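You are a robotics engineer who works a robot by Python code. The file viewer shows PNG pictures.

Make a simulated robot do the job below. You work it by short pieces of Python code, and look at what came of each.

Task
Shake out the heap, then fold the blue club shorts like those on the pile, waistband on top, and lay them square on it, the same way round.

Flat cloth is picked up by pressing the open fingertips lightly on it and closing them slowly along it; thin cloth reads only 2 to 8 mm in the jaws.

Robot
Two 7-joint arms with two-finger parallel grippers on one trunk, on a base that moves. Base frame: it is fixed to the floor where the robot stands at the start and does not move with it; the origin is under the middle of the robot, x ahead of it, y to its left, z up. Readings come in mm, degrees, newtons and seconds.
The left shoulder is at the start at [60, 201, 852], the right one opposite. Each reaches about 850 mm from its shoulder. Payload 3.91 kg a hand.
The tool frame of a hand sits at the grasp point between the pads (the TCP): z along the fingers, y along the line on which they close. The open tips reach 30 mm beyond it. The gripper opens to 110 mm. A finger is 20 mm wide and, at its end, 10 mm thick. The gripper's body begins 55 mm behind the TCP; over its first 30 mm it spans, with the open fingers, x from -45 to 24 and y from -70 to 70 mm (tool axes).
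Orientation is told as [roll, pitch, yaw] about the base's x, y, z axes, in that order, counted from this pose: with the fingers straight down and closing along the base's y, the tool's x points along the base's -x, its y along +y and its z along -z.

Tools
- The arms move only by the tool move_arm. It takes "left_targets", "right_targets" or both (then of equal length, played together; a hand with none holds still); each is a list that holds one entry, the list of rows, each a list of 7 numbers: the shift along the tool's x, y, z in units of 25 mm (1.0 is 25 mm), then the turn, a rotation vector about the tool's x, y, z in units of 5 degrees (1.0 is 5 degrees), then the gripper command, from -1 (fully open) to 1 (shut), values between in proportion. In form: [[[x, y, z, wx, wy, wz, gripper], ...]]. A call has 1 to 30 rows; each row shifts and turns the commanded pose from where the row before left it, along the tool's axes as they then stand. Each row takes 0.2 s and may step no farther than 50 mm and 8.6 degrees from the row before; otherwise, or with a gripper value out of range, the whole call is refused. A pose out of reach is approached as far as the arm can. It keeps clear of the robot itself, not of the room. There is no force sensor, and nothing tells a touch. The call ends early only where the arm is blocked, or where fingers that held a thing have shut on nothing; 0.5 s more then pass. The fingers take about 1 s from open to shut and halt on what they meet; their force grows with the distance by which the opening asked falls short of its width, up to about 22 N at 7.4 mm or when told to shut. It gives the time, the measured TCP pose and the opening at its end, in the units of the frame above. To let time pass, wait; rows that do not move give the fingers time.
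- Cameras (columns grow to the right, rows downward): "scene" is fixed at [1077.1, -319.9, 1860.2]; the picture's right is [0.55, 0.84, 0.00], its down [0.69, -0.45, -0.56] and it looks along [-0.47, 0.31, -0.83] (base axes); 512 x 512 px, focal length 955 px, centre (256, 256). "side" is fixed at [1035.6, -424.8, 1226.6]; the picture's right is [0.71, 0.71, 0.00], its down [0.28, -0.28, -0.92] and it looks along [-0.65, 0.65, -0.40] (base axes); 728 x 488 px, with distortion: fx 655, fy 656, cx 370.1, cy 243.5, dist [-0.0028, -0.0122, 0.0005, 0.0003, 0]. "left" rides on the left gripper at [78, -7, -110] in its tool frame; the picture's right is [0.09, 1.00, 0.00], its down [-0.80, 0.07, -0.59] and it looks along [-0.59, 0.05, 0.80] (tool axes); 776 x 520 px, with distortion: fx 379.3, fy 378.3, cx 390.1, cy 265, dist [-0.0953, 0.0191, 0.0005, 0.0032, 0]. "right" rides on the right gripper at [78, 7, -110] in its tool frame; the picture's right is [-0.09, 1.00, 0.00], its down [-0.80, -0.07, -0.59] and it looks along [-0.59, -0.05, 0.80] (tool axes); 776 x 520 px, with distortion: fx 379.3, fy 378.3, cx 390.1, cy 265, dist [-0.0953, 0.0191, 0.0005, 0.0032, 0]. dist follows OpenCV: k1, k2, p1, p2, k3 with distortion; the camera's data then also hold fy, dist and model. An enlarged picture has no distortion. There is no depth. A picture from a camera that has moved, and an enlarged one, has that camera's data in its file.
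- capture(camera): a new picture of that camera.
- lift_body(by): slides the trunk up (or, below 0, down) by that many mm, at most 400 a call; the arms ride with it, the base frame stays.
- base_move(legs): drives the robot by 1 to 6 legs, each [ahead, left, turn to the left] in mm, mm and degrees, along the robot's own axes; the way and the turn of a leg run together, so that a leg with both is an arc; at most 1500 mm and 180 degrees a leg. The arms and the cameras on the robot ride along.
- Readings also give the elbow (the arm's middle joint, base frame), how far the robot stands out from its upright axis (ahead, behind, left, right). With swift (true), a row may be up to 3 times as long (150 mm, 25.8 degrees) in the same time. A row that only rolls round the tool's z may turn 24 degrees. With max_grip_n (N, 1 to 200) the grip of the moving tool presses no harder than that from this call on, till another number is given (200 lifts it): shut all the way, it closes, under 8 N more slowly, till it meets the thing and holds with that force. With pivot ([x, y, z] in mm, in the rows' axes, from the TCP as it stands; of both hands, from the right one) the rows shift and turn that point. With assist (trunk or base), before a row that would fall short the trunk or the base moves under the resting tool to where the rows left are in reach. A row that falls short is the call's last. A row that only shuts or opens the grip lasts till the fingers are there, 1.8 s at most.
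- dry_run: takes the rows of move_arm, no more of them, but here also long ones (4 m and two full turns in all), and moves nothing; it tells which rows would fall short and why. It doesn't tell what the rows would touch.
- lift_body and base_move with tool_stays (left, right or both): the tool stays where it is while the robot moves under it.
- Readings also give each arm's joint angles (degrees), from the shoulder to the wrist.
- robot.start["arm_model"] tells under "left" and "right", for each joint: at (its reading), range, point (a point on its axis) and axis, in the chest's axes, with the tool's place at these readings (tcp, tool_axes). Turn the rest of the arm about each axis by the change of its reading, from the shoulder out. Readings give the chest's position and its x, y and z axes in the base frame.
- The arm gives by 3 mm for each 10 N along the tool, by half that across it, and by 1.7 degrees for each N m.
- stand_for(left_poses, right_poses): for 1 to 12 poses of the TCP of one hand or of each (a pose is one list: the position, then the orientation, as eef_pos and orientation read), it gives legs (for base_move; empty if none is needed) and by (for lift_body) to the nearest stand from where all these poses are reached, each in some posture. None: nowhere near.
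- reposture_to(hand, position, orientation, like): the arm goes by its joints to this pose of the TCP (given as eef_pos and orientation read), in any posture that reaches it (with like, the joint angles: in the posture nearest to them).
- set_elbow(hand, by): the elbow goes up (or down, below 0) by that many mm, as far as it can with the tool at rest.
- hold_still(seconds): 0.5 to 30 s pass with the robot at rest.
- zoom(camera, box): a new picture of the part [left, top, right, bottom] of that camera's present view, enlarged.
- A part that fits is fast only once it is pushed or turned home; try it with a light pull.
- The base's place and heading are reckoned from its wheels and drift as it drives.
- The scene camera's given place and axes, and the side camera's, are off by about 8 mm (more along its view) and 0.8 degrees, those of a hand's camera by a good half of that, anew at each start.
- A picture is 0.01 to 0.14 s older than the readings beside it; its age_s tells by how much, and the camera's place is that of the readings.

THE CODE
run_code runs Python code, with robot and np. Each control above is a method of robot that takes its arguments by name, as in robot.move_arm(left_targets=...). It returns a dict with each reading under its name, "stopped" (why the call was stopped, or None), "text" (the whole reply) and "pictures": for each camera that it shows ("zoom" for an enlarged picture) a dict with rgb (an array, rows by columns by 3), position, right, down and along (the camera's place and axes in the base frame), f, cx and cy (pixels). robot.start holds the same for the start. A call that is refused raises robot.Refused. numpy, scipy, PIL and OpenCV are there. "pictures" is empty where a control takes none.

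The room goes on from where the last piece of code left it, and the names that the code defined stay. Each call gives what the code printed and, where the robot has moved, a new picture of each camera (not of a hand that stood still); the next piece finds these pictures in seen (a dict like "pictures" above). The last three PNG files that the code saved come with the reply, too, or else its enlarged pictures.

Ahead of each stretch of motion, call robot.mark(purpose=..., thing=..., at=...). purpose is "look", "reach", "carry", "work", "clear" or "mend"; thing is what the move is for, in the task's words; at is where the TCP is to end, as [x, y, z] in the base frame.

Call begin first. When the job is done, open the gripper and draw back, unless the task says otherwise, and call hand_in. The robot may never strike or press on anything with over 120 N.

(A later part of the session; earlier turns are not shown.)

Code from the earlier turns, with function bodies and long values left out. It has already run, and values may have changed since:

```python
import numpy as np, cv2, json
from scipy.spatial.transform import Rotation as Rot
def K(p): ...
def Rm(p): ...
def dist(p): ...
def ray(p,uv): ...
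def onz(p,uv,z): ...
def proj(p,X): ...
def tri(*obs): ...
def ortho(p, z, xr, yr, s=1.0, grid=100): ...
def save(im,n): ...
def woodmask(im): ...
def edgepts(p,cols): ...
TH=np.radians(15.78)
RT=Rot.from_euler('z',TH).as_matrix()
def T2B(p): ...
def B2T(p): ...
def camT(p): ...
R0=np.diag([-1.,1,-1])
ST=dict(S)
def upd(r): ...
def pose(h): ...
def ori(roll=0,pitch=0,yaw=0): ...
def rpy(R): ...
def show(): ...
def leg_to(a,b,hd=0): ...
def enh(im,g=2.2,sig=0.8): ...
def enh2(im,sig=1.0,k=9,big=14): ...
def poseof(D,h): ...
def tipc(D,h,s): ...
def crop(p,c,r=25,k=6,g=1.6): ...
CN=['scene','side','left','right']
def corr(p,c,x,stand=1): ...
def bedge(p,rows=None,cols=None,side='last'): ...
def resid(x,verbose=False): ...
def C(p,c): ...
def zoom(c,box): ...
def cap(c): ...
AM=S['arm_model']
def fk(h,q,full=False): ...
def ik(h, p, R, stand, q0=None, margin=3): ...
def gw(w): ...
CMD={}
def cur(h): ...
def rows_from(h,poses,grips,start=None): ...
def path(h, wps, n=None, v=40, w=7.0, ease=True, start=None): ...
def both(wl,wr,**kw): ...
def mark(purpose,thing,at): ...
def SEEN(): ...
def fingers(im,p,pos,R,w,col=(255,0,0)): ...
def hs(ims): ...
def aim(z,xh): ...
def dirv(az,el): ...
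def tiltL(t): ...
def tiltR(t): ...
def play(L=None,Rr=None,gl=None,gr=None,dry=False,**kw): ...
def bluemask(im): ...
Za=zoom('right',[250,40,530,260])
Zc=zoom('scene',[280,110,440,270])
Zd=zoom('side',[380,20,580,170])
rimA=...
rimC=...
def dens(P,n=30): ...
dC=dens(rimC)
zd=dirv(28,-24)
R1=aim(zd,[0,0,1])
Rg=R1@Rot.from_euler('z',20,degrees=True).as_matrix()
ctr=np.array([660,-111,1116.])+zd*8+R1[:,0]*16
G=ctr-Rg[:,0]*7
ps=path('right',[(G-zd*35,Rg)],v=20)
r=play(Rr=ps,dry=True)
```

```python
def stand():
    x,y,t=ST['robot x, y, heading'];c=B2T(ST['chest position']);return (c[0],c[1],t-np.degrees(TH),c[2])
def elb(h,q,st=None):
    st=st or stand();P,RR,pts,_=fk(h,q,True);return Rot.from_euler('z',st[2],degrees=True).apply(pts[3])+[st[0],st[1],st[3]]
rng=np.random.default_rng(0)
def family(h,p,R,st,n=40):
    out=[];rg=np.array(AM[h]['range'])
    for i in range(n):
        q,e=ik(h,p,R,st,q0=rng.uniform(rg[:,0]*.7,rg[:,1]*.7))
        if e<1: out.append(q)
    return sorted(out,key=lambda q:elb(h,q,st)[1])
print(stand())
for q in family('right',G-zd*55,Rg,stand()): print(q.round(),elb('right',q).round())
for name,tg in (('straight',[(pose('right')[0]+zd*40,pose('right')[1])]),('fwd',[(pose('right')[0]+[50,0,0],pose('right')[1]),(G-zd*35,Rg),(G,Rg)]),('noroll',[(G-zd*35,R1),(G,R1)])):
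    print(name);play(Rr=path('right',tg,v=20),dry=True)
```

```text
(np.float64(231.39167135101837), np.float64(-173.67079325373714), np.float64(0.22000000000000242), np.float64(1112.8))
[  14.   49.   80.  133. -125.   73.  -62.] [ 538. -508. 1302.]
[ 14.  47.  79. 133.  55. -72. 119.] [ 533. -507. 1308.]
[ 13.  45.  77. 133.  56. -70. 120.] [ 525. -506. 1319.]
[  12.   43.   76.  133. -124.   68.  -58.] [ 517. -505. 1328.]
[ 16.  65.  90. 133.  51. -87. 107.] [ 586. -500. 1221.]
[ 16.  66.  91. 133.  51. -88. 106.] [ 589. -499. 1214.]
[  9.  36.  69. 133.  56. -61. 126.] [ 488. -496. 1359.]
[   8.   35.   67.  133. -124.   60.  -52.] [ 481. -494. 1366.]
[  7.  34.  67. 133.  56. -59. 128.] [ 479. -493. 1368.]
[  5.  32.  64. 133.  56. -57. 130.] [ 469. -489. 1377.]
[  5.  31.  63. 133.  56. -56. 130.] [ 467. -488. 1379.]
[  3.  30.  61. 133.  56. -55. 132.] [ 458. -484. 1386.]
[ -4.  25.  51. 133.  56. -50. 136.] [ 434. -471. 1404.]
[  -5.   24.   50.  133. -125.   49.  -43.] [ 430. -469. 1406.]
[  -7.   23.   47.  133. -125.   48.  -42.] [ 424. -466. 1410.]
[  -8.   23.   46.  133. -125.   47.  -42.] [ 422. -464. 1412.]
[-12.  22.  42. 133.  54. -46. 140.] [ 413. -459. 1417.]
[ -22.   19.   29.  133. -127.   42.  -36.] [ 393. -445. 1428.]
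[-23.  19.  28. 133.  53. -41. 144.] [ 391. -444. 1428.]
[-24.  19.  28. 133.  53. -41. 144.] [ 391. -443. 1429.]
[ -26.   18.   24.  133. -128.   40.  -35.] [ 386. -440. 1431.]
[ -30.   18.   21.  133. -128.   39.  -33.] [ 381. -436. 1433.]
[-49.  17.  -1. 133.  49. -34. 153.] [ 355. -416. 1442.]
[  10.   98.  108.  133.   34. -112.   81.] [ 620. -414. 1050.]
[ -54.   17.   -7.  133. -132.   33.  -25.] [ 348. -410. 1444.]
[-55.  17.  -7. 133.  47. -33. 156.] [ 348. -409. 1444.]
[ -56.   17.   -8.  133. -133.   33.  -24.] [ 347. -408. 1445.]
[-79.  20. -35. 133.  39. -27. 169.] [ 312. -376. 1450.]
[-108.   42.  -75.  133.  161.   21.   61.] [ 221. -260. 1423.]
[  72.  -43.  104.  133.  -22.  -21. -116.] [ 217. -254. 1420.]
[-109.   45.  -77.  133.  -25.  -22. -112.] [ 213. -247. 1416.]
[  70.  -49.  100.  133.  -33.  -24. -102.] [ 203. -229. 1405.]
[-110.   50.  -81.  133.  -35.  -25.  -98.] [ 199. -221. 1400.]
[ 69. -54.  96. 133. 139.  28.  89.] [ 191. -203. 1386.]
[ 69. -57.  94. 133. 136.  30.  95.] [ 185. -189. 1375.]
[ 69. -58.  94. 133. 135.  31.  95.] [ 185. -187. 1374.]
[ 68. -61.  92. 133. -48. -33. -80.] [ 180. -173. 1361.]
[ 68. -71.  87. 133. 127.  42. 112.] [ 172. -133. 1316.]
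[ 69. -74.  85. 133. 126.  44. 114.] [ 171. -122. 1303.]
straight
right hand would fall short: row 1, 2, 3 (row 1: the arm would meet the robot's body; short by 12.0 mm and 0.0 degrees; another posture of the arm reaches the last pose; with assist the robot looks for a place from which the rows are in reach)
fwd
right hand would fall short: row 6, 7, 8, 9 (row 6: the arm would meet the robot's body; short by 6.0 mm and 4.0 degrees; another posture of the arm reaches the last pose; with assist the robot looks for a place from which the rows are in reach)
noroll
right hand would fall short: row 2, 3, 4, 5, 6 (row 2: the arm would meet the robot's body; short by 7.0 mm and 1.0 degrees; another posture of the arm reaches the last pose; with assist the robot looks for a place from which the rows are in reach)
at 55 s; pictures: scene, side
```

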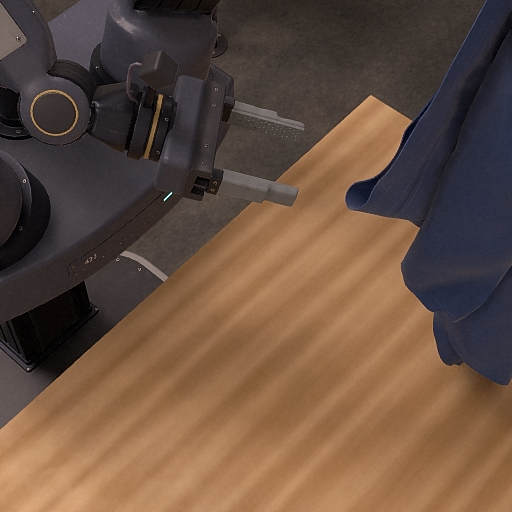

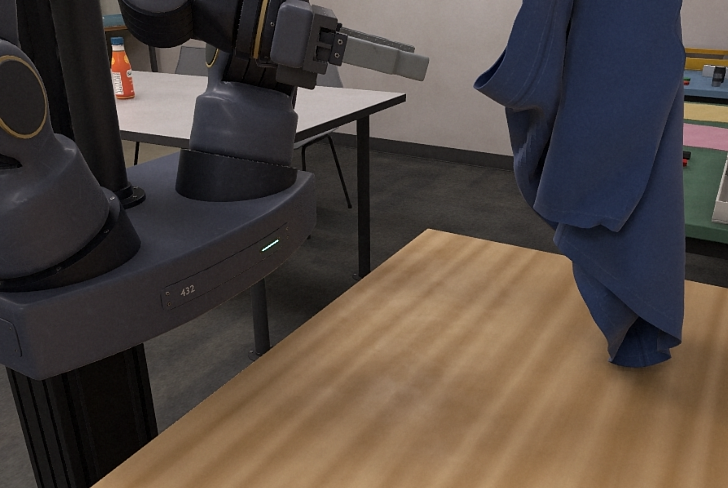

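```python
def world(h,q,st=None):
    st=st or stand();P,RR,pts,_=fk(h,q,True);Q=Rot.from_euler('z',st[2],degrees=True).as_matrix();o=np.array([st[0],st[1],st[3]]);return Q@P+o,Q@RR,pts@Q.T+o
q0=np.array(ST['right_joint angles']);pre=G-zd*90
for seed in ([5,32,64,133,56,-57,130],[-20,20,30,133,53,-41,144],[14,47,79,133,55,-72,119]):
    q,e=ik('right',pre,Rg,stand(),q0=seed);print('target',q.round(),e)
    for s in np.linspace(0,1,9):
        P,RR,pts=world('right',q0+(q-q0)*s);print('  ',(P+RR[:,2]*30).round(),RR[:,2].round(2),'elb',pts[3].round(),'wr',pts[5].round())
```

```text
target [  9.  24.  70. 137.  63. -54. 131.] 0.004126321736857866
   [ 606. -123. 1138.] [ 0.78  0.57 -0.25] elb [ 207. -271. 1424.] wr [ 422. -257. 1198.]
   [ 578. -112. 1129.] [ 0.69  0.62 -0.38] elb [ 201. -323. 1435.] wr [ 416. -257. 1219.]
   [ 555. -114. 1121.] [ 0.61  0.62 -0.49] elb [ 206. -374. 1440.] wr [ 411. -260. 1235.]
   [ 544. -124. 1114.] [ 0.57  0.59 -0.57] elb [ 223. -421. 1441.] wr [ 410. -263. 1248.]
   [ 545. -137. 1110.] [ 0.57  0.54 -0.62] elb [ 251. -460. 1438.] wr [ 412. -264. 1256.]
   [ 557. -148. 1110.] [ 0.6   0.49 -0.63] elb [ 288. -489. 1431.] wr [ 416. -263. 1259.]
   [ 578. -152. 1116.] [ 0.66  0.45 -0.6 ] elb [ 331. -506. 1422.] wr [ 422. -257. 1258.]
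   [ 601. -146. 1129.] [ 0.74  0.43 -0.52] elb [ 378. -510. 1410.] wr [ 427. -246. 1252.]
   [ 620. -129. 1146.] [ 0.81  0.43 -0.41] elb [ 425. -500. 1397.] wr [ 431. -230. 1241.]
target [-22.  12.  32. 137.  60. -40. 141.] 0.0035722030532721063
   [ 606. -123. 1138.] [ 0.78  0.57 -0.25] elb [ 207. -271. 1424.] wr [ 422. -257. 1198.]
   [ 579. -113. 1149.] [ 0.71  0.63 -0.32] elb [ 186. -322. 1430.] wr [ 412. -260. 1225.]
   [ 560. -114. 1152.] [ 0.65  0.64 -0.4 ] elb [ 180. -373. 1432.] wr [ 406. -266. 1246.]
   [ 550. -124. 1151.] [ 0.62  0.63 -0.46] elb [ 190. -419. 1433.] wr [ 404. -272. 1260.]
   [ 552. -136. 1146.] [ 0.62  0.59 -0.52] elb [ 212. -456. 1432.] wr [ 407. -276. 1268.]
   [ 563. -147. 1140.] [ 0.64  0.54 -0.55] elb [ 245. -481. 1431.] wr [ 413. -274. 1270.]
   [ 581. -152. 1136.] [ 0.68  0.48 -0.55] elb [ 282. -491. 1430.] wr [ 421. -266. 1265.]
   [ 602. -147. 1138.] [ 0.74  0.44 -0.5 ] elb [ 320. -485. 1431.] wr [ 428. -251. 1256.]
   [ 620. -129. 1146.] [ 0.81  0.43 -0.41] elb [ 354. -464. 1433.] wr [ 431. -230. 1241.]
target [ 16.  43.  86. 137.  62. -73. 119.] 0.002473415700537007
   [ 606. -123. 1138.] [ 0.78  0.57 -0.25] elb [ 207. -271. 1424.] wr [ 422. -257. 1198.]
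   [ 573. -112. 1121.] [ 0.67  0.62 -0.41] elb [ 209. -334. 1438.] wr [ 416. -257. 1218.]
   [ 545. -114. 1107.] [ 0.57  0.62 -0.54] elb [ 225. -396. 1444.] wr [ 412. -259. 1235.]
   [ 530. -125. 1099.] [ 0.51  0.58 -0.63] elb [ 254. -451. 1440.] wr [ 411. -262. 1247.]
   [ 532. -139. 1096.] [ 0.51  0.53 -0.68] elb [ 295. -495. 1429.] wr [ 413. -264. 1255.]
   [ 547. -148. 1100.] [ 0.55  0.49 -0.68] elb [ 346. -525. 1411.] wr [ 417. -263. 1258.]
   [ 572. -150. 1110.] [ 0.63  0.46 -0.62] elb [ 401. -540. 1386.] wr [ 423. -257. 1257.]
   [ 598. -143. 1127.] [ 0.72  0.44 -0.53] elb [ 458. -538. 1357.] wr [ 428. -246. 1251.]
   [ 620. -129. 1146.] [ 0.81  0.43 -0.41] elb [ 512. -520. 1324.] wr [ 431. -230. 1241.]
at 55 s; pictures: none, as the robot has not moved
```

```python
def baseform(p,R): return [float(v) for v in T2B(p)],[float(v) for v in Rot.from_matrix(RT@R@R0).as_euler('xyz',degrees=True)]
pp,oo=baseform(G-zd*85,Rg)
r=upd(robot.reposture_to(hand='right',position=pp,orientation=oo,like=[9.,24,70,137,63,-54,131]));CMD.pop('right',None);show()
play(Rr=path('right',[(G,Rg)],v=20),dry=True)
Za=zoom('right',[250,40,530,260]);Zc=zoom('scene',[280,110,440,270]);Zd=zoom('side',[380,20,580,170])
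ims=[]
for Z in(Za,Zc,Zd):
    im=enh(Z['rgb'],1.6,0).copy()
    for X in[(674,-91,1135),(665,-93,1125),(657,-103,1117),(662,-115,1116),(679,-122,1121),(689,-122,1143)]: cv2.drawMarker(im,tuple(int(v) for v in proj(Z,X)[0]),(255,255,0),cv2.MARKER_CROSS,8)
    fingers(im,Z,G,Rg,70);fingers(im,Z,*pose('right'),70,(0,255,0));ims.append(im)
save(hs(ims),'a')
```

```text
left [ 735.5   -8.6 1478.2] [  37.2    8.5 -116.4] w 9.2 q [-33.4, 19.6, -7.3, 36.2, -19.5, 93.4, -105.5] elb [ 384.   79. 1434.]
right [ 600.1 -141.  1156.4] [-37.7  58.9 165.8] w 70.0 q [7.4, 23.4, 67.9, 136.7, 62.4, -53.3, 131.2] elb [ 425. -498. 1399.]
robot [ 232.2 -175.2] 0.22 chest z 1112.8 t 57.7 stopped None
every row is in reach
at 58 s; pictures: scene, right, side
```

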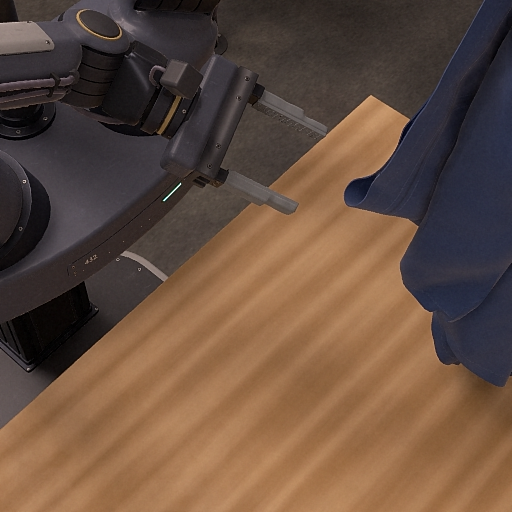

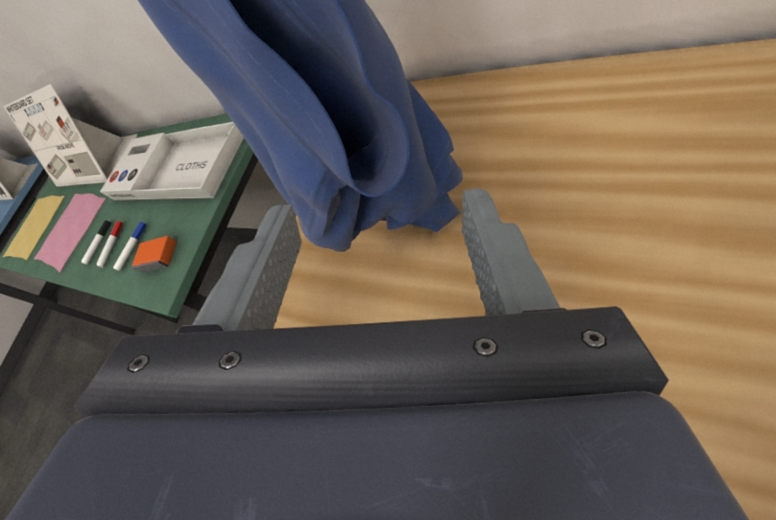

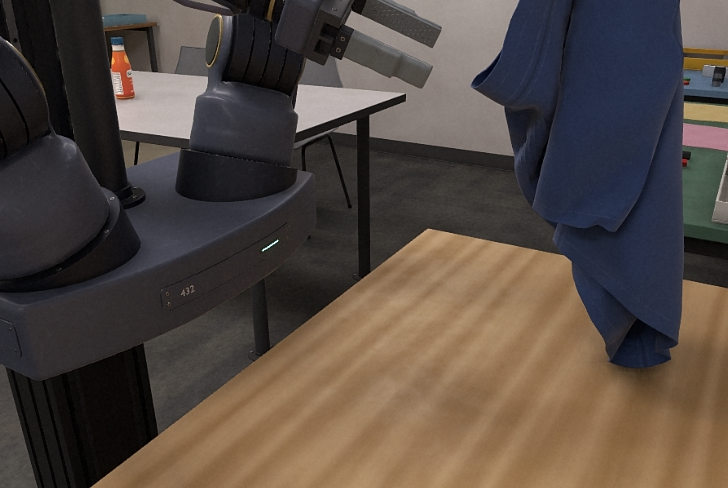

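View /workdir/runs/start0/a.png

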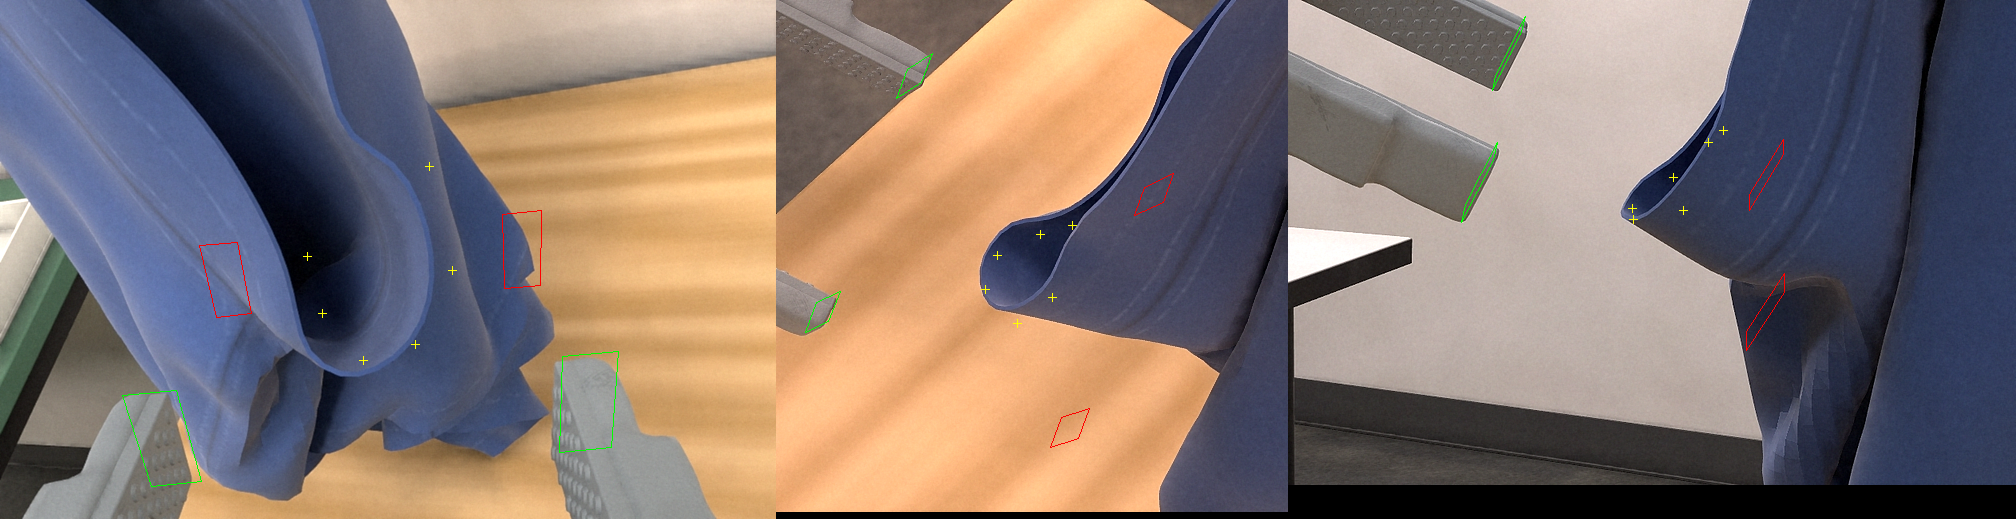

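```python
G2=G+[-4,4,3]
ps=path('right',[(G2,Rg)],v=25);n=len(ps)
play(Rr=ps+[ps[-1]]*8,gr=[gw(70)]*n+list(np.linspace(gw(70),1,7))[1:]+[1,1])
Za=zoom('right',[250,100,530,320]);Zc=zoom('scene',[280,110,440,270]);Zd=zoom('side',[380,20,580,170])
```

```text
right err [ 0.2  0.6 -0.6] 0.4
left [ 735.7   -8.4 1478. ] [  37.2    8.5 -116.4] w 9.2 q [-33.4, 19.6, -7.3, 36.3, -19.5, 93.4, -105.5] elb [ 384.   79. 1434.]
right [ 664.9  -99.1 1123.8] [-37.7  59.4 166.3] w 4.1 q [0.3, 40.7, 56.1, 126.3, 49.2, -57.7, 129.0] elb [ 512. -464. 1353.]
robot [ 232.2 -175.2] 0.22 chest z 1112.8 t 71.5 stopped None
at 72 s; pictures: scene, right, side, 103_zoom.png, 104_zoom.png, 105_zoom.png
```

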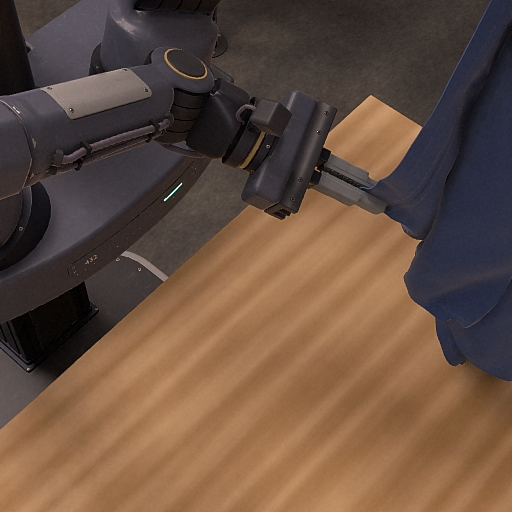

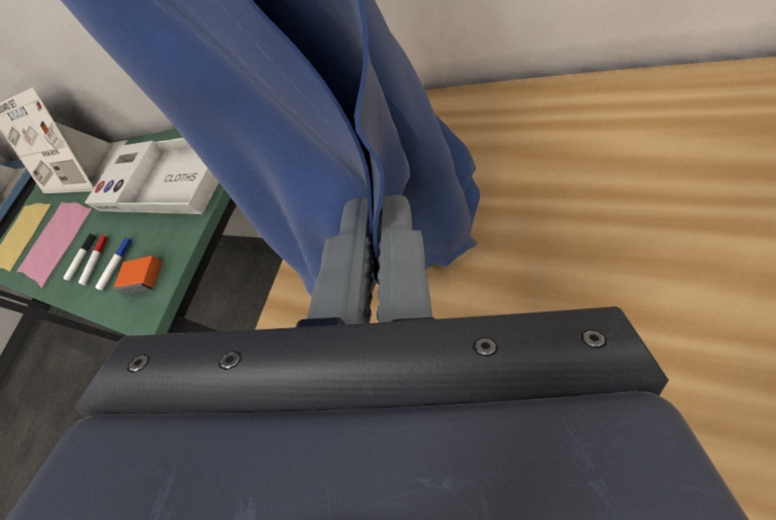

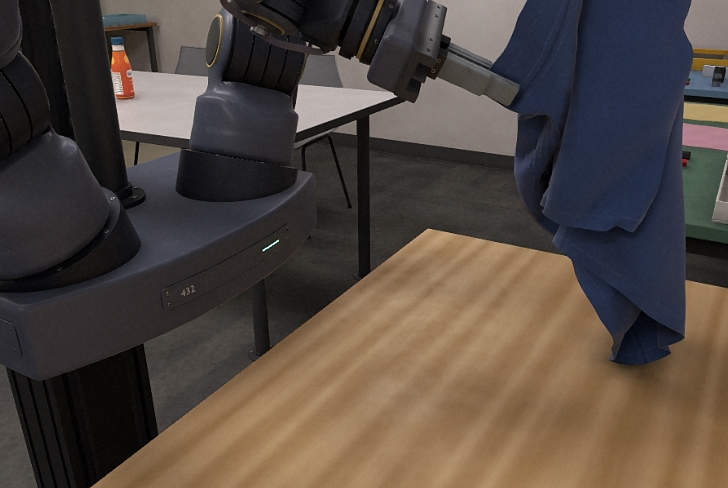

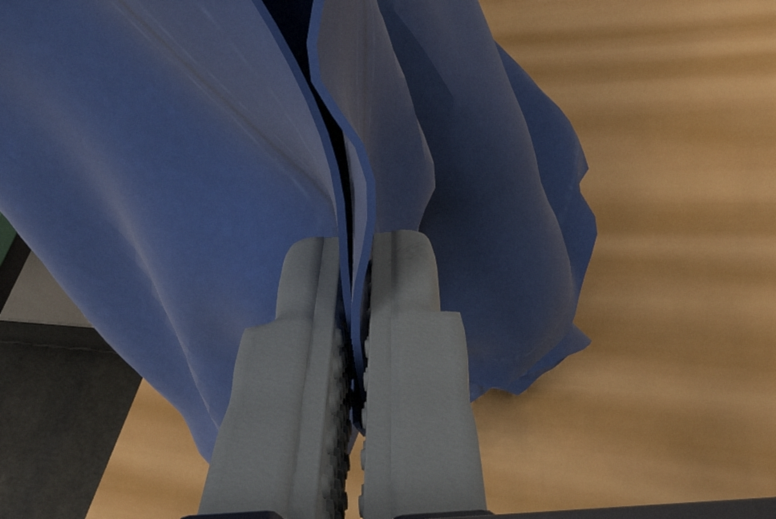

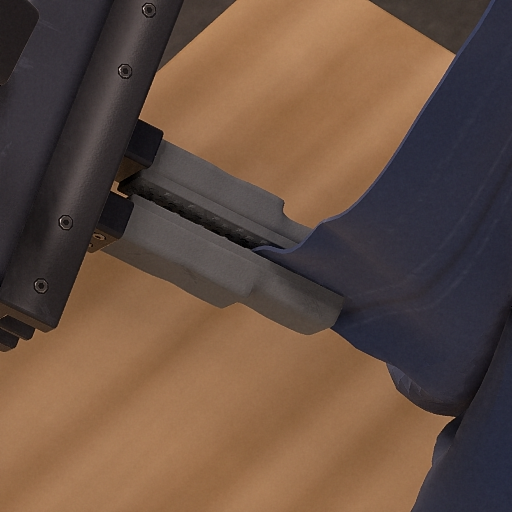

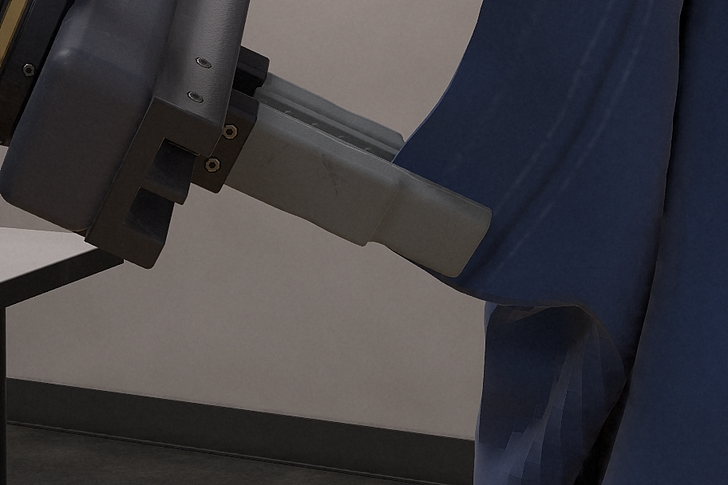

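```python
def ease(n,r=4.):
    k=np.minimum(1,np.minimum(np.arange(1,n+1),np.arange(n,0,-1))/r);return np.cumsum(k)/k.sum()
def swingroll(R,R1,roll_hint,s):
    z0,z1=R[:,2],R1[:,2];ax=np.cross(z0,z1);ang=np.arctan2(np.linalg.norm(ax),z0@z1);ax/=max(np.linalg.norm(ax),1e-9)
    Q=Rot.from_rotvec(ax*ang).as_matrix()@R;D=Q.T@R1;ro=np.degrees(np.arctan2(D[1,0],D[0,0]));ro+=360*round((roll_hint-ro)/360)
    return Rot.from_rotvec(ax*ang*s).as_matrix()@R@Rot.from_euler('z',ro*s,degrees=True).as_matrix()
pl,Rl=cur('left');pr,Rr_=cur('right')
n=28;u=ease(n)
Lt=np.array([770,45,1420.]);Rt=np.array([770,-305,1420.])
Lp=[(pl+(Lt-pl)*s+np.array([0,0,25])*np.sin(np.pi*s),swingroll(Rl,tiltL(45),-180,s)) for s in u]
Rp=[(pr+(Rt-pr)*s+np.array([0,-60,-15])*np.sin(np.pi*s),swingroll(Rr_,tiltR(45),-110,s)) for s in u]
print([round(np.linalg.norm(a[0]+a[1][:,2]*15-b[0]-b[1][:,2]*15)) for a,b in zip(Lp,Rp)])
def simik(h,ps,st=None,every=3):
    q=np.array(ST[h+'_joint angles'])
    for i,(p,R) in enumerate(ps):
        q,e=ik(h,p,R,st or stand(),q0=q)
        if i%every==0 or i==len(ps)-1: print(h,i,q.round(),round(e,1),elb(h,q,st).round())
simik('right',Rp);simik('left',Lp,every=9)
play(Lp,Rp,dry=True)
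```

```text
[362, 360, 357, 354, 352, 351, 350, 350, 350, 350, 350, 351, 351, 350, 350, 349, 349, 348, 347, 346, 345, 344, 344, 345, 346, 348, 349, 350]
right 0 [  1.  40.  56. 126.  51. -57. 127.] 0.0 [ 508. -466. 1357.]
right 3 [  6.  30.  56. 126.  59. -47. 114.] 0.0 [ 458. -491. 1383.]
right 6 [ 12.  18.  55. 123.  75. -36.  89.] 0.0 [ 392. -505. 1408.]
right 9 [ 19.  10.  57. 118.  97. -30.  55.] 0.0 [ 345. -507. 1420.]
right 12 [ 27.   6.  61. 111. 118. -32.  22.] 0.0 [ 322. -505. 1424.]
right 15 [ 30.   6.  63. 103. 128. -40.  -2.] 0.0 [ 321. -506. 1423.]
right 18 [ 28.   9.  65.  93. 128. -52. -18.] 0.0 [ 340. -513. 1418.]
right 21 [ 20.  15.  65.  81. 123. -66. -32.] 0.0 [ 374. -515. 1409.]
right 24 [  9.  21.  63.  67. 117. -80. -46.] 0.0 [ 413. -501. 1402.]
right 27 [  3.  25.  61.  59. 113. -86. -54.] 0.0 [ 432. -486. 1400.]
left 0 [ -34.   20.   -8.   36.  -20.   93. -104.] 0.0 [ 385.   77. 1434.]
left 9 [-37.  20. -16.  37. -18.  90. -38.] 0.0 [ 382.   72. 1435.]
left 18 [-42.  17. -27.  47. -17.  80.  35.] 0.0 [ 361.   78. 1440.]
left 27 [-48.  13. -36.  60. -19.  69.  98.] 0.0 [ 341.   86. 1442.]
every row is in reach
at 72 s; pictures: scene, side
```

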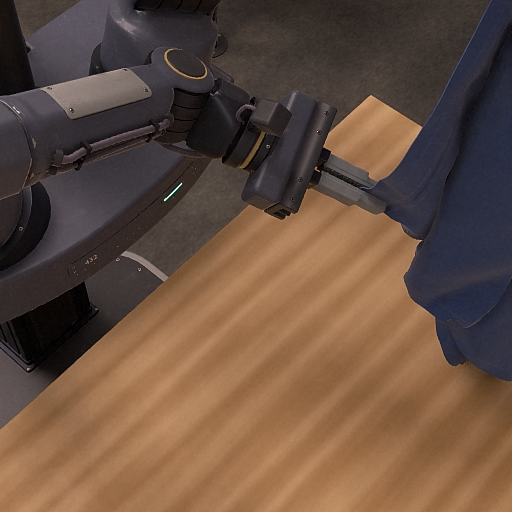

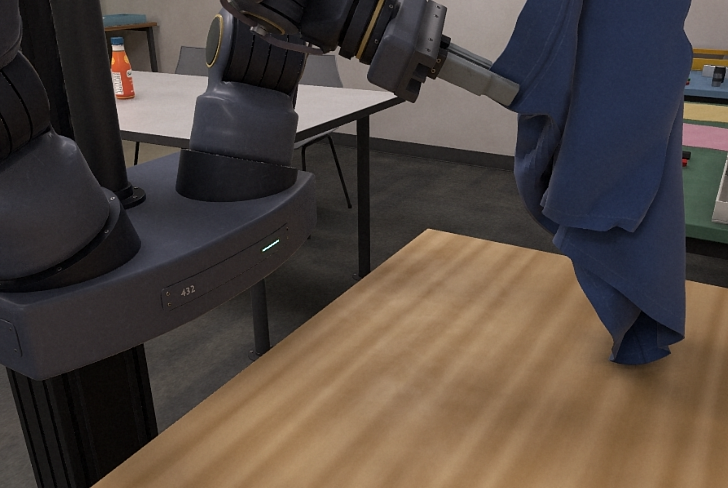

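```python
def tipose(tip,R): return (np.array(tip,float)-R[:,2]*30,R)
sh=110
lay=[(990,1290,75),(900,1180,70),(780,1060,60),(660,940,45),(560,850,30),(505,812,20)]
Lq=Lp[3::4]+[tipose([a+sh,45,z],tiltL(t)) for a,z,t in lay];Rq=Rp[3::4]+[tipose([a+sh,-305,z],tiltR(t)) for a,z,t in lay]
play(Lq,Rq,dry=True);simik('right',Rq,every=1);simik('left',Lq,every=2)
```

```text
every row is in reach
right 0 [  6.  30.  56. 126.  59. -47. 114.] 0.0 [ 458. -491. 1383.]
right 1 [ 15.  15.  57. 122.  81. -33.  79.] 0.0 [ 376. -509. 1412.]
right 2 [ 30.   8.  66. 114. 110. -32.  33.] 0.0 [ 333. -512. 1419.]
right 3 [ 38.   8.  75. 103. 123. -43.   1.] 0.0 [ 331. -519. 1416.]
right 4 [ 31.  14.  74.  89. 122. -60. -20.] 0.0 [ 363. -528. 1406.]
right 5 [ 16.  21.  70.  72. 116. -78. -40.] 0.0 [ 411. -514. 1397.]
right 6 [  4.  26.  66.  59. 110. -88. -54.] 0.0 [ 440. -489. 1394.]
right 7 [ -4.  63.  50.  27.  84. -37. -56.] 0.0 [ 592. -409. 1265.]
right 8 [ 14.  53.  51.  73.  59. -42. -16.] 0.0 [ 552. -506. 1284.]
right 9 [ 24.  49.  53. 103.  51. -52.   3.] 0.0 [ 525. -549. 1285.]
right 10 [ 28.  53.  49. 121.  51. -58.  13.] 0.0 [ 529. -564. 1263.]
right 11 [ 29.  60.  44. 130.  53. -61.  17.] 0.0 [ 548. -567. 1223.]
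right 12 [ 30.  64.  41. 132.  58. -61.  17.] 0.0 [ 556. -566. 1202.]
left 0 [-34.  20. -10.  36. -19.  93. -86.] 0.0 [ 385.   75. 1434.]
left 2 [-38.  20. -19.  38. -17.  88. -22.] 0.0 [ 379.   72. 1436.]
left 4 [-43.  16. -28.  49. -17.  79.  43.] 0.0 [ 358.   79. 1440.]
left 6 [-48.  13. -36.  60. -19.  69.  98.] 0.0 [ 341.   85. 1442.]
left 8 [-20.  41. -27.  74.  -4.  -2.  91.] 0.0 [ 500.   45. 1377.]
left 10 [-22.  37. -31. 122.  -3. -22.  89.] 0.0 [ 480.   48. 1392.]
left 12 [-15.  49. -27. 133.  -4. -20.  90.] 0.0 [ 536.   44. 1345.]
at 72 s; pictures: scene, side
```

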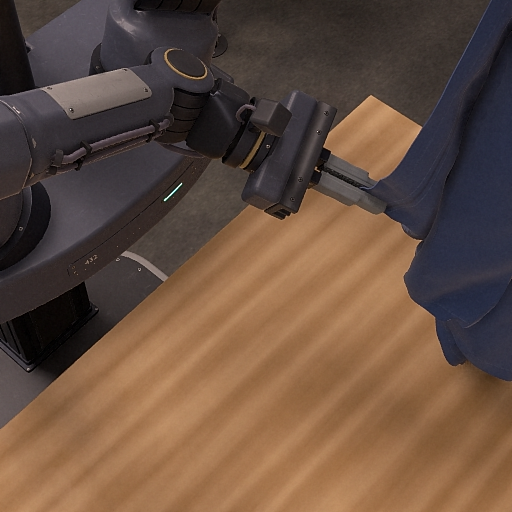

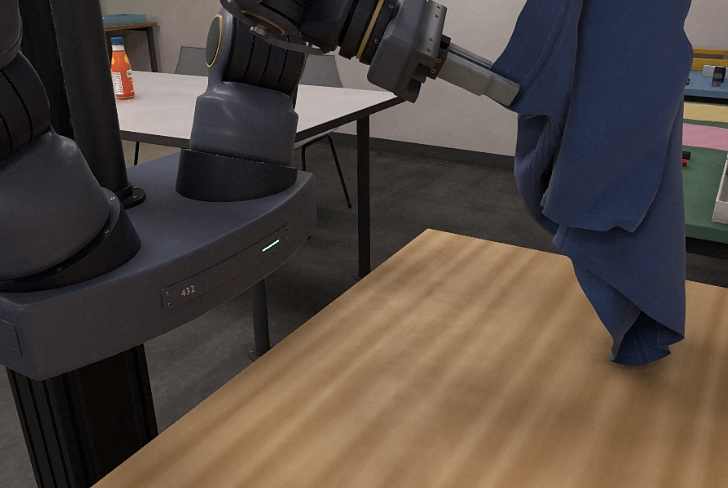

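```python
mark('work','blue club shorts: spread them by the waistband',Rt)
play(Lp,Rp)
```

```text
left err [0.5 1.  0.7] 0.3
right err [-0.3  2.1  0.5] 0.5
left [ 770.5   46.  1420.7] [-44.9   0.2  90.1] w 9.2 q [-46.5, 12.9, -32.9, 59.8, -20.1, 69.2, 98.7] elb [ 341.   90. 1441.]
right [ 769.7 -302.9 1420.5] [ 45.3  -0.4 -89.9] w 3.7 q [1.7, 23.8, 59.9, 59.4, 113.9, -85.8, -54.4] elb [ 427. -484. 1402.]
robot [ 232.2 -175.2] 0.22 chest z 1112.9 t 77.7 stopped None
at 78 s; pictures: scene, right, left, side
```

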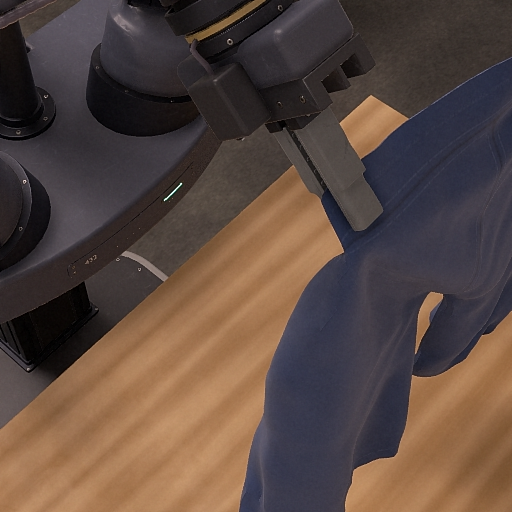

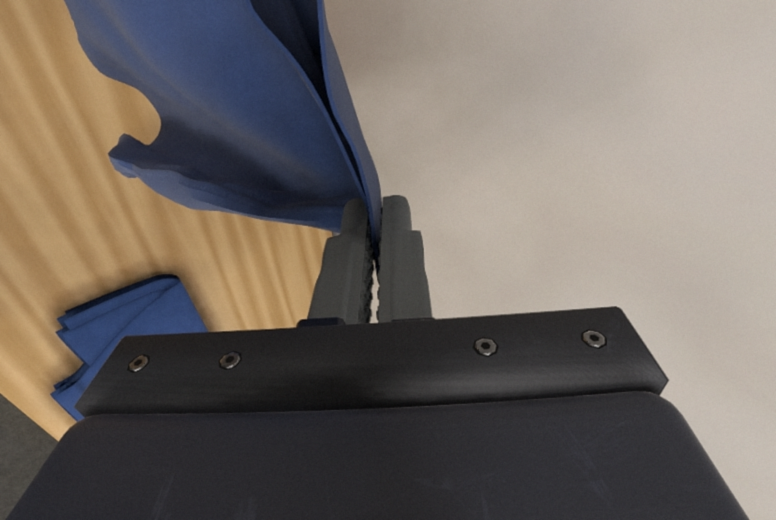

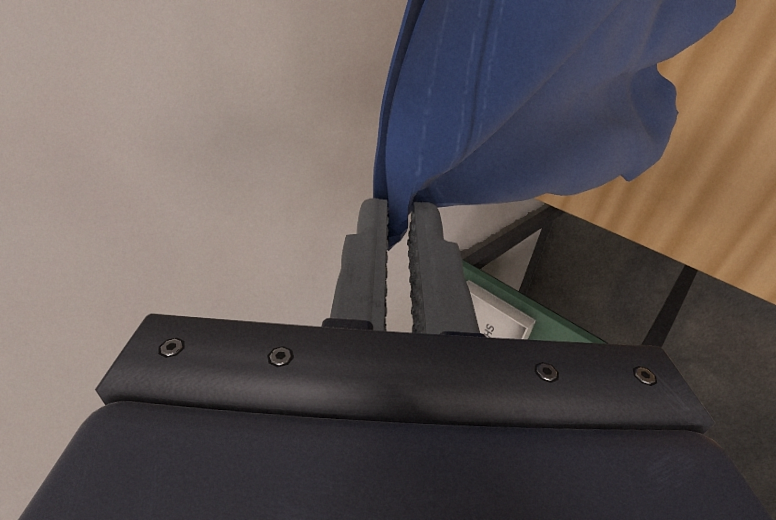

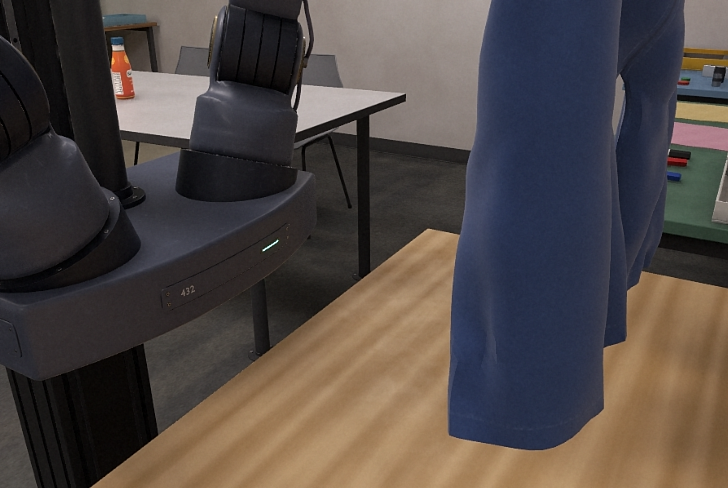

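```python
P4={c:cap(c) for c in CN}
Za=zoom('right',[280,120,480,300]);Zb=zoom('left',[300,120,500,300]);Zc=zoom('scene',[290,40,512,300])
save(hs([enh(Z['rgb'],1.8,0) for Z in(Za,Zb,Zc)]),'a')
print(onz(P4['side'],(449,434),940),onz(P4['side'],(530,450),940),onz(P4['side'],(449,434),920),onz(P4['side'],(449,434),960))
print(tri((P4['side'],(626,341)),(P4['scene'],(397,455))))
```

```text
[ 753.04064465 -363.3319503   940.        ] [ 803.37755696 -352.43968334  940.        ] [ 743.94015134 -340.50835823  920.        ] [ 762.14113796 -386.15554236  960.        ]
(array([ 835.5, -229.6,  963. ]), [0.2, 0.2])
at 82 s; pictures: none, as the robot has not moved
```

View /workdir/runs/start0/a.png

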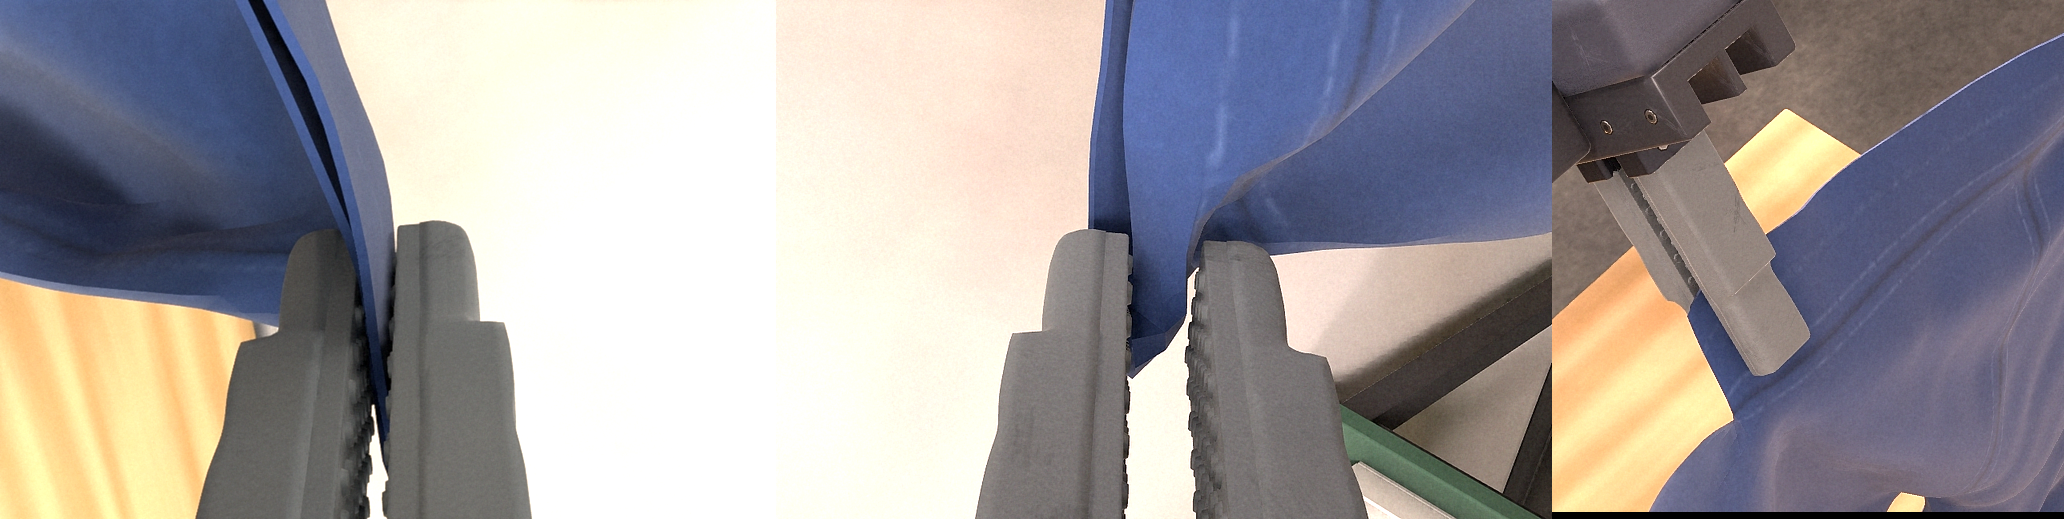

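```python
mark('work','blue club shorts: shake them out',[690,-305,1420])
def base_to(a,b,hd,**kw):
    old={h:pose(h) for h in('left','right')}
    r=upd(robot.base_move(legs=[leg_to(a,b,hd)],**kw));CMD.clear();show();return r
base_to(125,-150,0)
pl,_=pose('left');pr,_=pose('right');cb=(pl[1]+pr[1])/2;print(cb)
seq=[(700,1440,58),(700,1440,58)]+[(650,1315,38),(650,1315,38),(700,1440,58),(700,1440,58)]*3
Lp=[(np.array([a,cb+178,z]),tiltL(t)) for a,z,t in seq];Rp=[(np.array([a,cb-178,z]),tiltR(t)) for a,z,t in seq]
r=play(Lp,Rp,dry=True)
if 'every row' in r['text']: play(Lp,Rp,swift=True)
```

```text
left [ 664.1   70.1 1421.2] [-44.9   0.2  89.9] w 9.2 q [-46.6, 12.8, -33.0, 59.8, -20.2, 69.3, 98.7] elb [ 235.  114. 1441.]
right [ 662.1 -278.8 1420.8] [ 45.4  -0.3 -90.1] w 3.7 q [1.8, 23.8, 60.0, 59.4, 113.9, -85.8, -54.4] elb [ 320. -459. 1402.]
robot [ 124.1 -149. ] 0.12 chest z 1112.9 t 83.6 stopped None
-104.31398864339869
every row is in reach
left err [ 0.3 -0.3 -0.1] 0.3
right err [ 0.5  0.1 -0.6] 0.4
left [ 700.3   73.4 1439.9] [-58.   -0.2  89.7] w 9.2 q [-45.9, 12.4, -33.5, 63.3, -22.4, 52.9, 99.5] elb [ 235.  117. 1441.]
right [ 700.5 -282.2 1439.4] [ 57.6  -0.1 -89.9] w 3.7 q [4.1, 24.0, 59.6, 61.8, 107.2, -72.8, -52.4] elb [ 321. -465. 1400.]
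robot [ 124.2 -149. ] 0.12 chest z 1113.1 t 87.4 stopped None
at 88 s; pictures: scene, right, left, side
```

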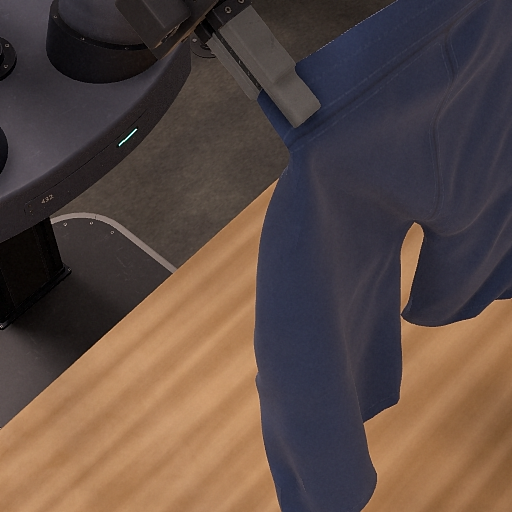

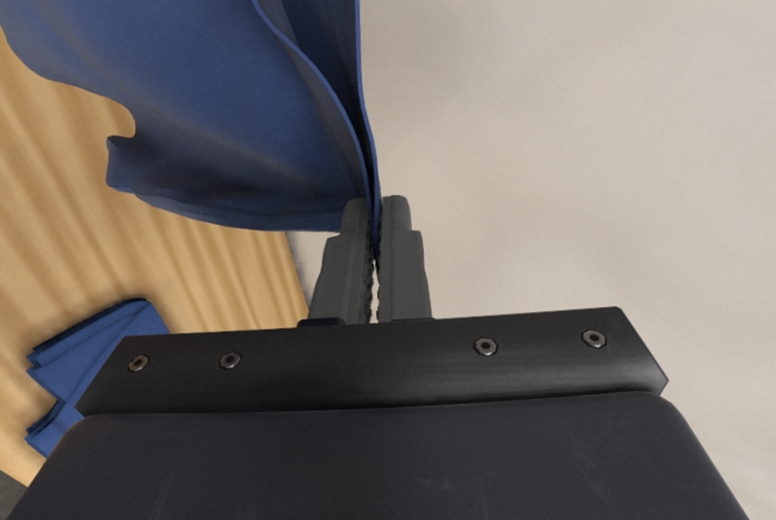

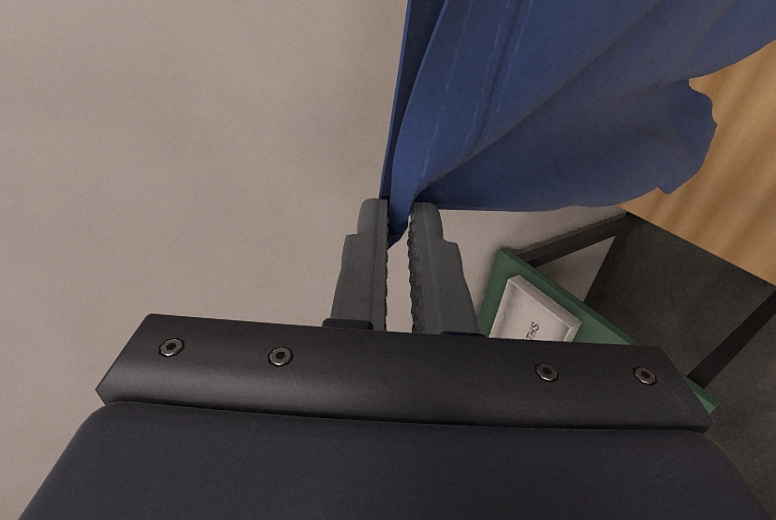

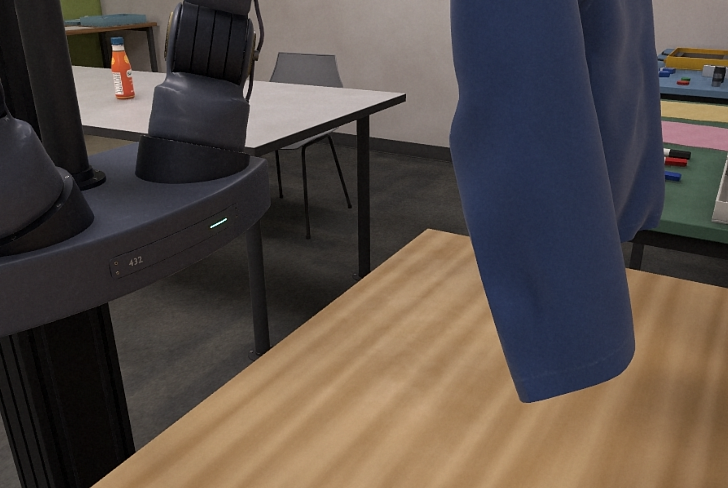

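```python
cb=-110
def two(way,half=179,**kw):
    wl=[tipose([a,cb+half,z],tiltL(t)) for a,z,t in way];wr=[tipose([a,cb-half,z],tiltR(t)) for a,z,t in way]
    return both(wl,wr,**kw)
L1,R1_=two([(1015,1295,80)],v=40)
mark('work','blue club shorts: lay them flat on the table',[490,cb-179,836])
r=play(L1,R1_,dry=True);print(len(L1))
way=[(960,1230,76),(860,1125,70),(760,1020,60),(660,920,48),(570,850,34),(500,810,24)]
wl=[tipose([a,cb+179,z],tiltL(t)) for a,z,t in way];wr=[tipose([a,cb-179,z],tiltR(t)) for a,z,t in way]
n=21
L2=path('left',wl,n=n,start=L1[-1]);R2=path('right',wr,n=n,start=R1_[-1])
rr=np.array(rows_from('left',L2,[0]*n,L1[-1]));print(np.linalg.norm(rr[:,:3],axis=1).max()*25)
r=play((L1+L2)[-30:],(R1_+R2)[-30:],dry=True)
```

```text
every row is in reach
9
36.07271672085932
every row is in reach
at 89 s; pictures: scene, side
```

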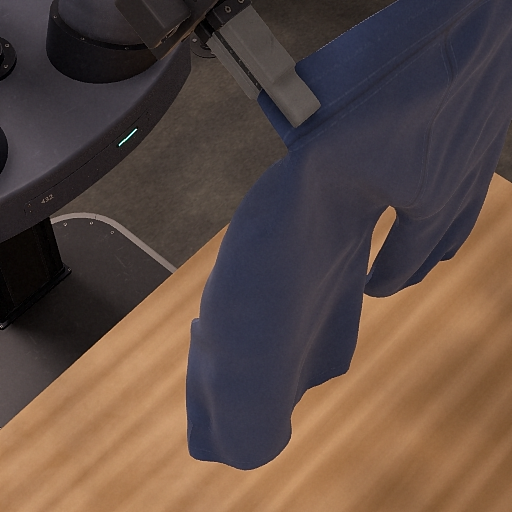

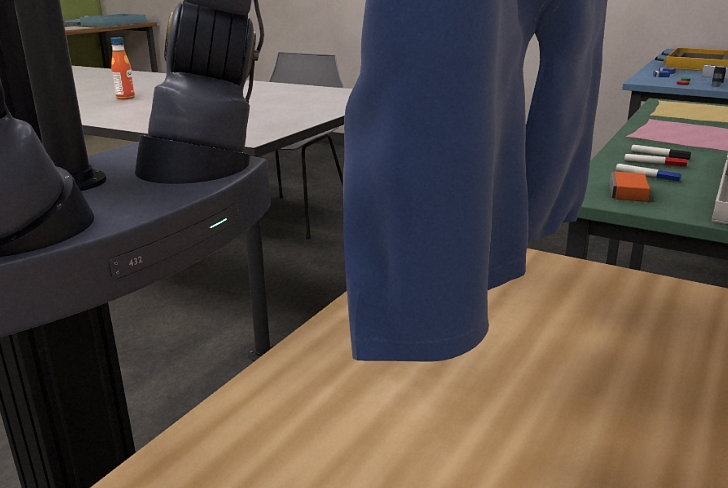

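```python
upd(robot.hold_still(seconds=4))
play(L1+L2,R1_+R2)
```

```text
left err [0.2 0.2 0.8] 0.3
right err [ 1.2 -0.6  0.8] 0.1
left [488.   69.2 838.2] [-24.2  -0.2  89.9] w 3.6 q [-13.5, 50.5, -26.8, 137.8, -3.7, -30.9, 89.5] elb [ 437.   70. 1336.]
right [ 489.  -289.6  838.2] [ 24.    0.1 -90.1] w 3.4 q [25.2, 60.5, 33.0, 136.2, 48.0, -58.4, 28.1] elb [ 450. -524. 1226.]
robot [ 124.2 -149. ] 0.12 chest z 1112.5 t 104.9 stopped None
at 105 s; pictures: scene, right, left, side
```

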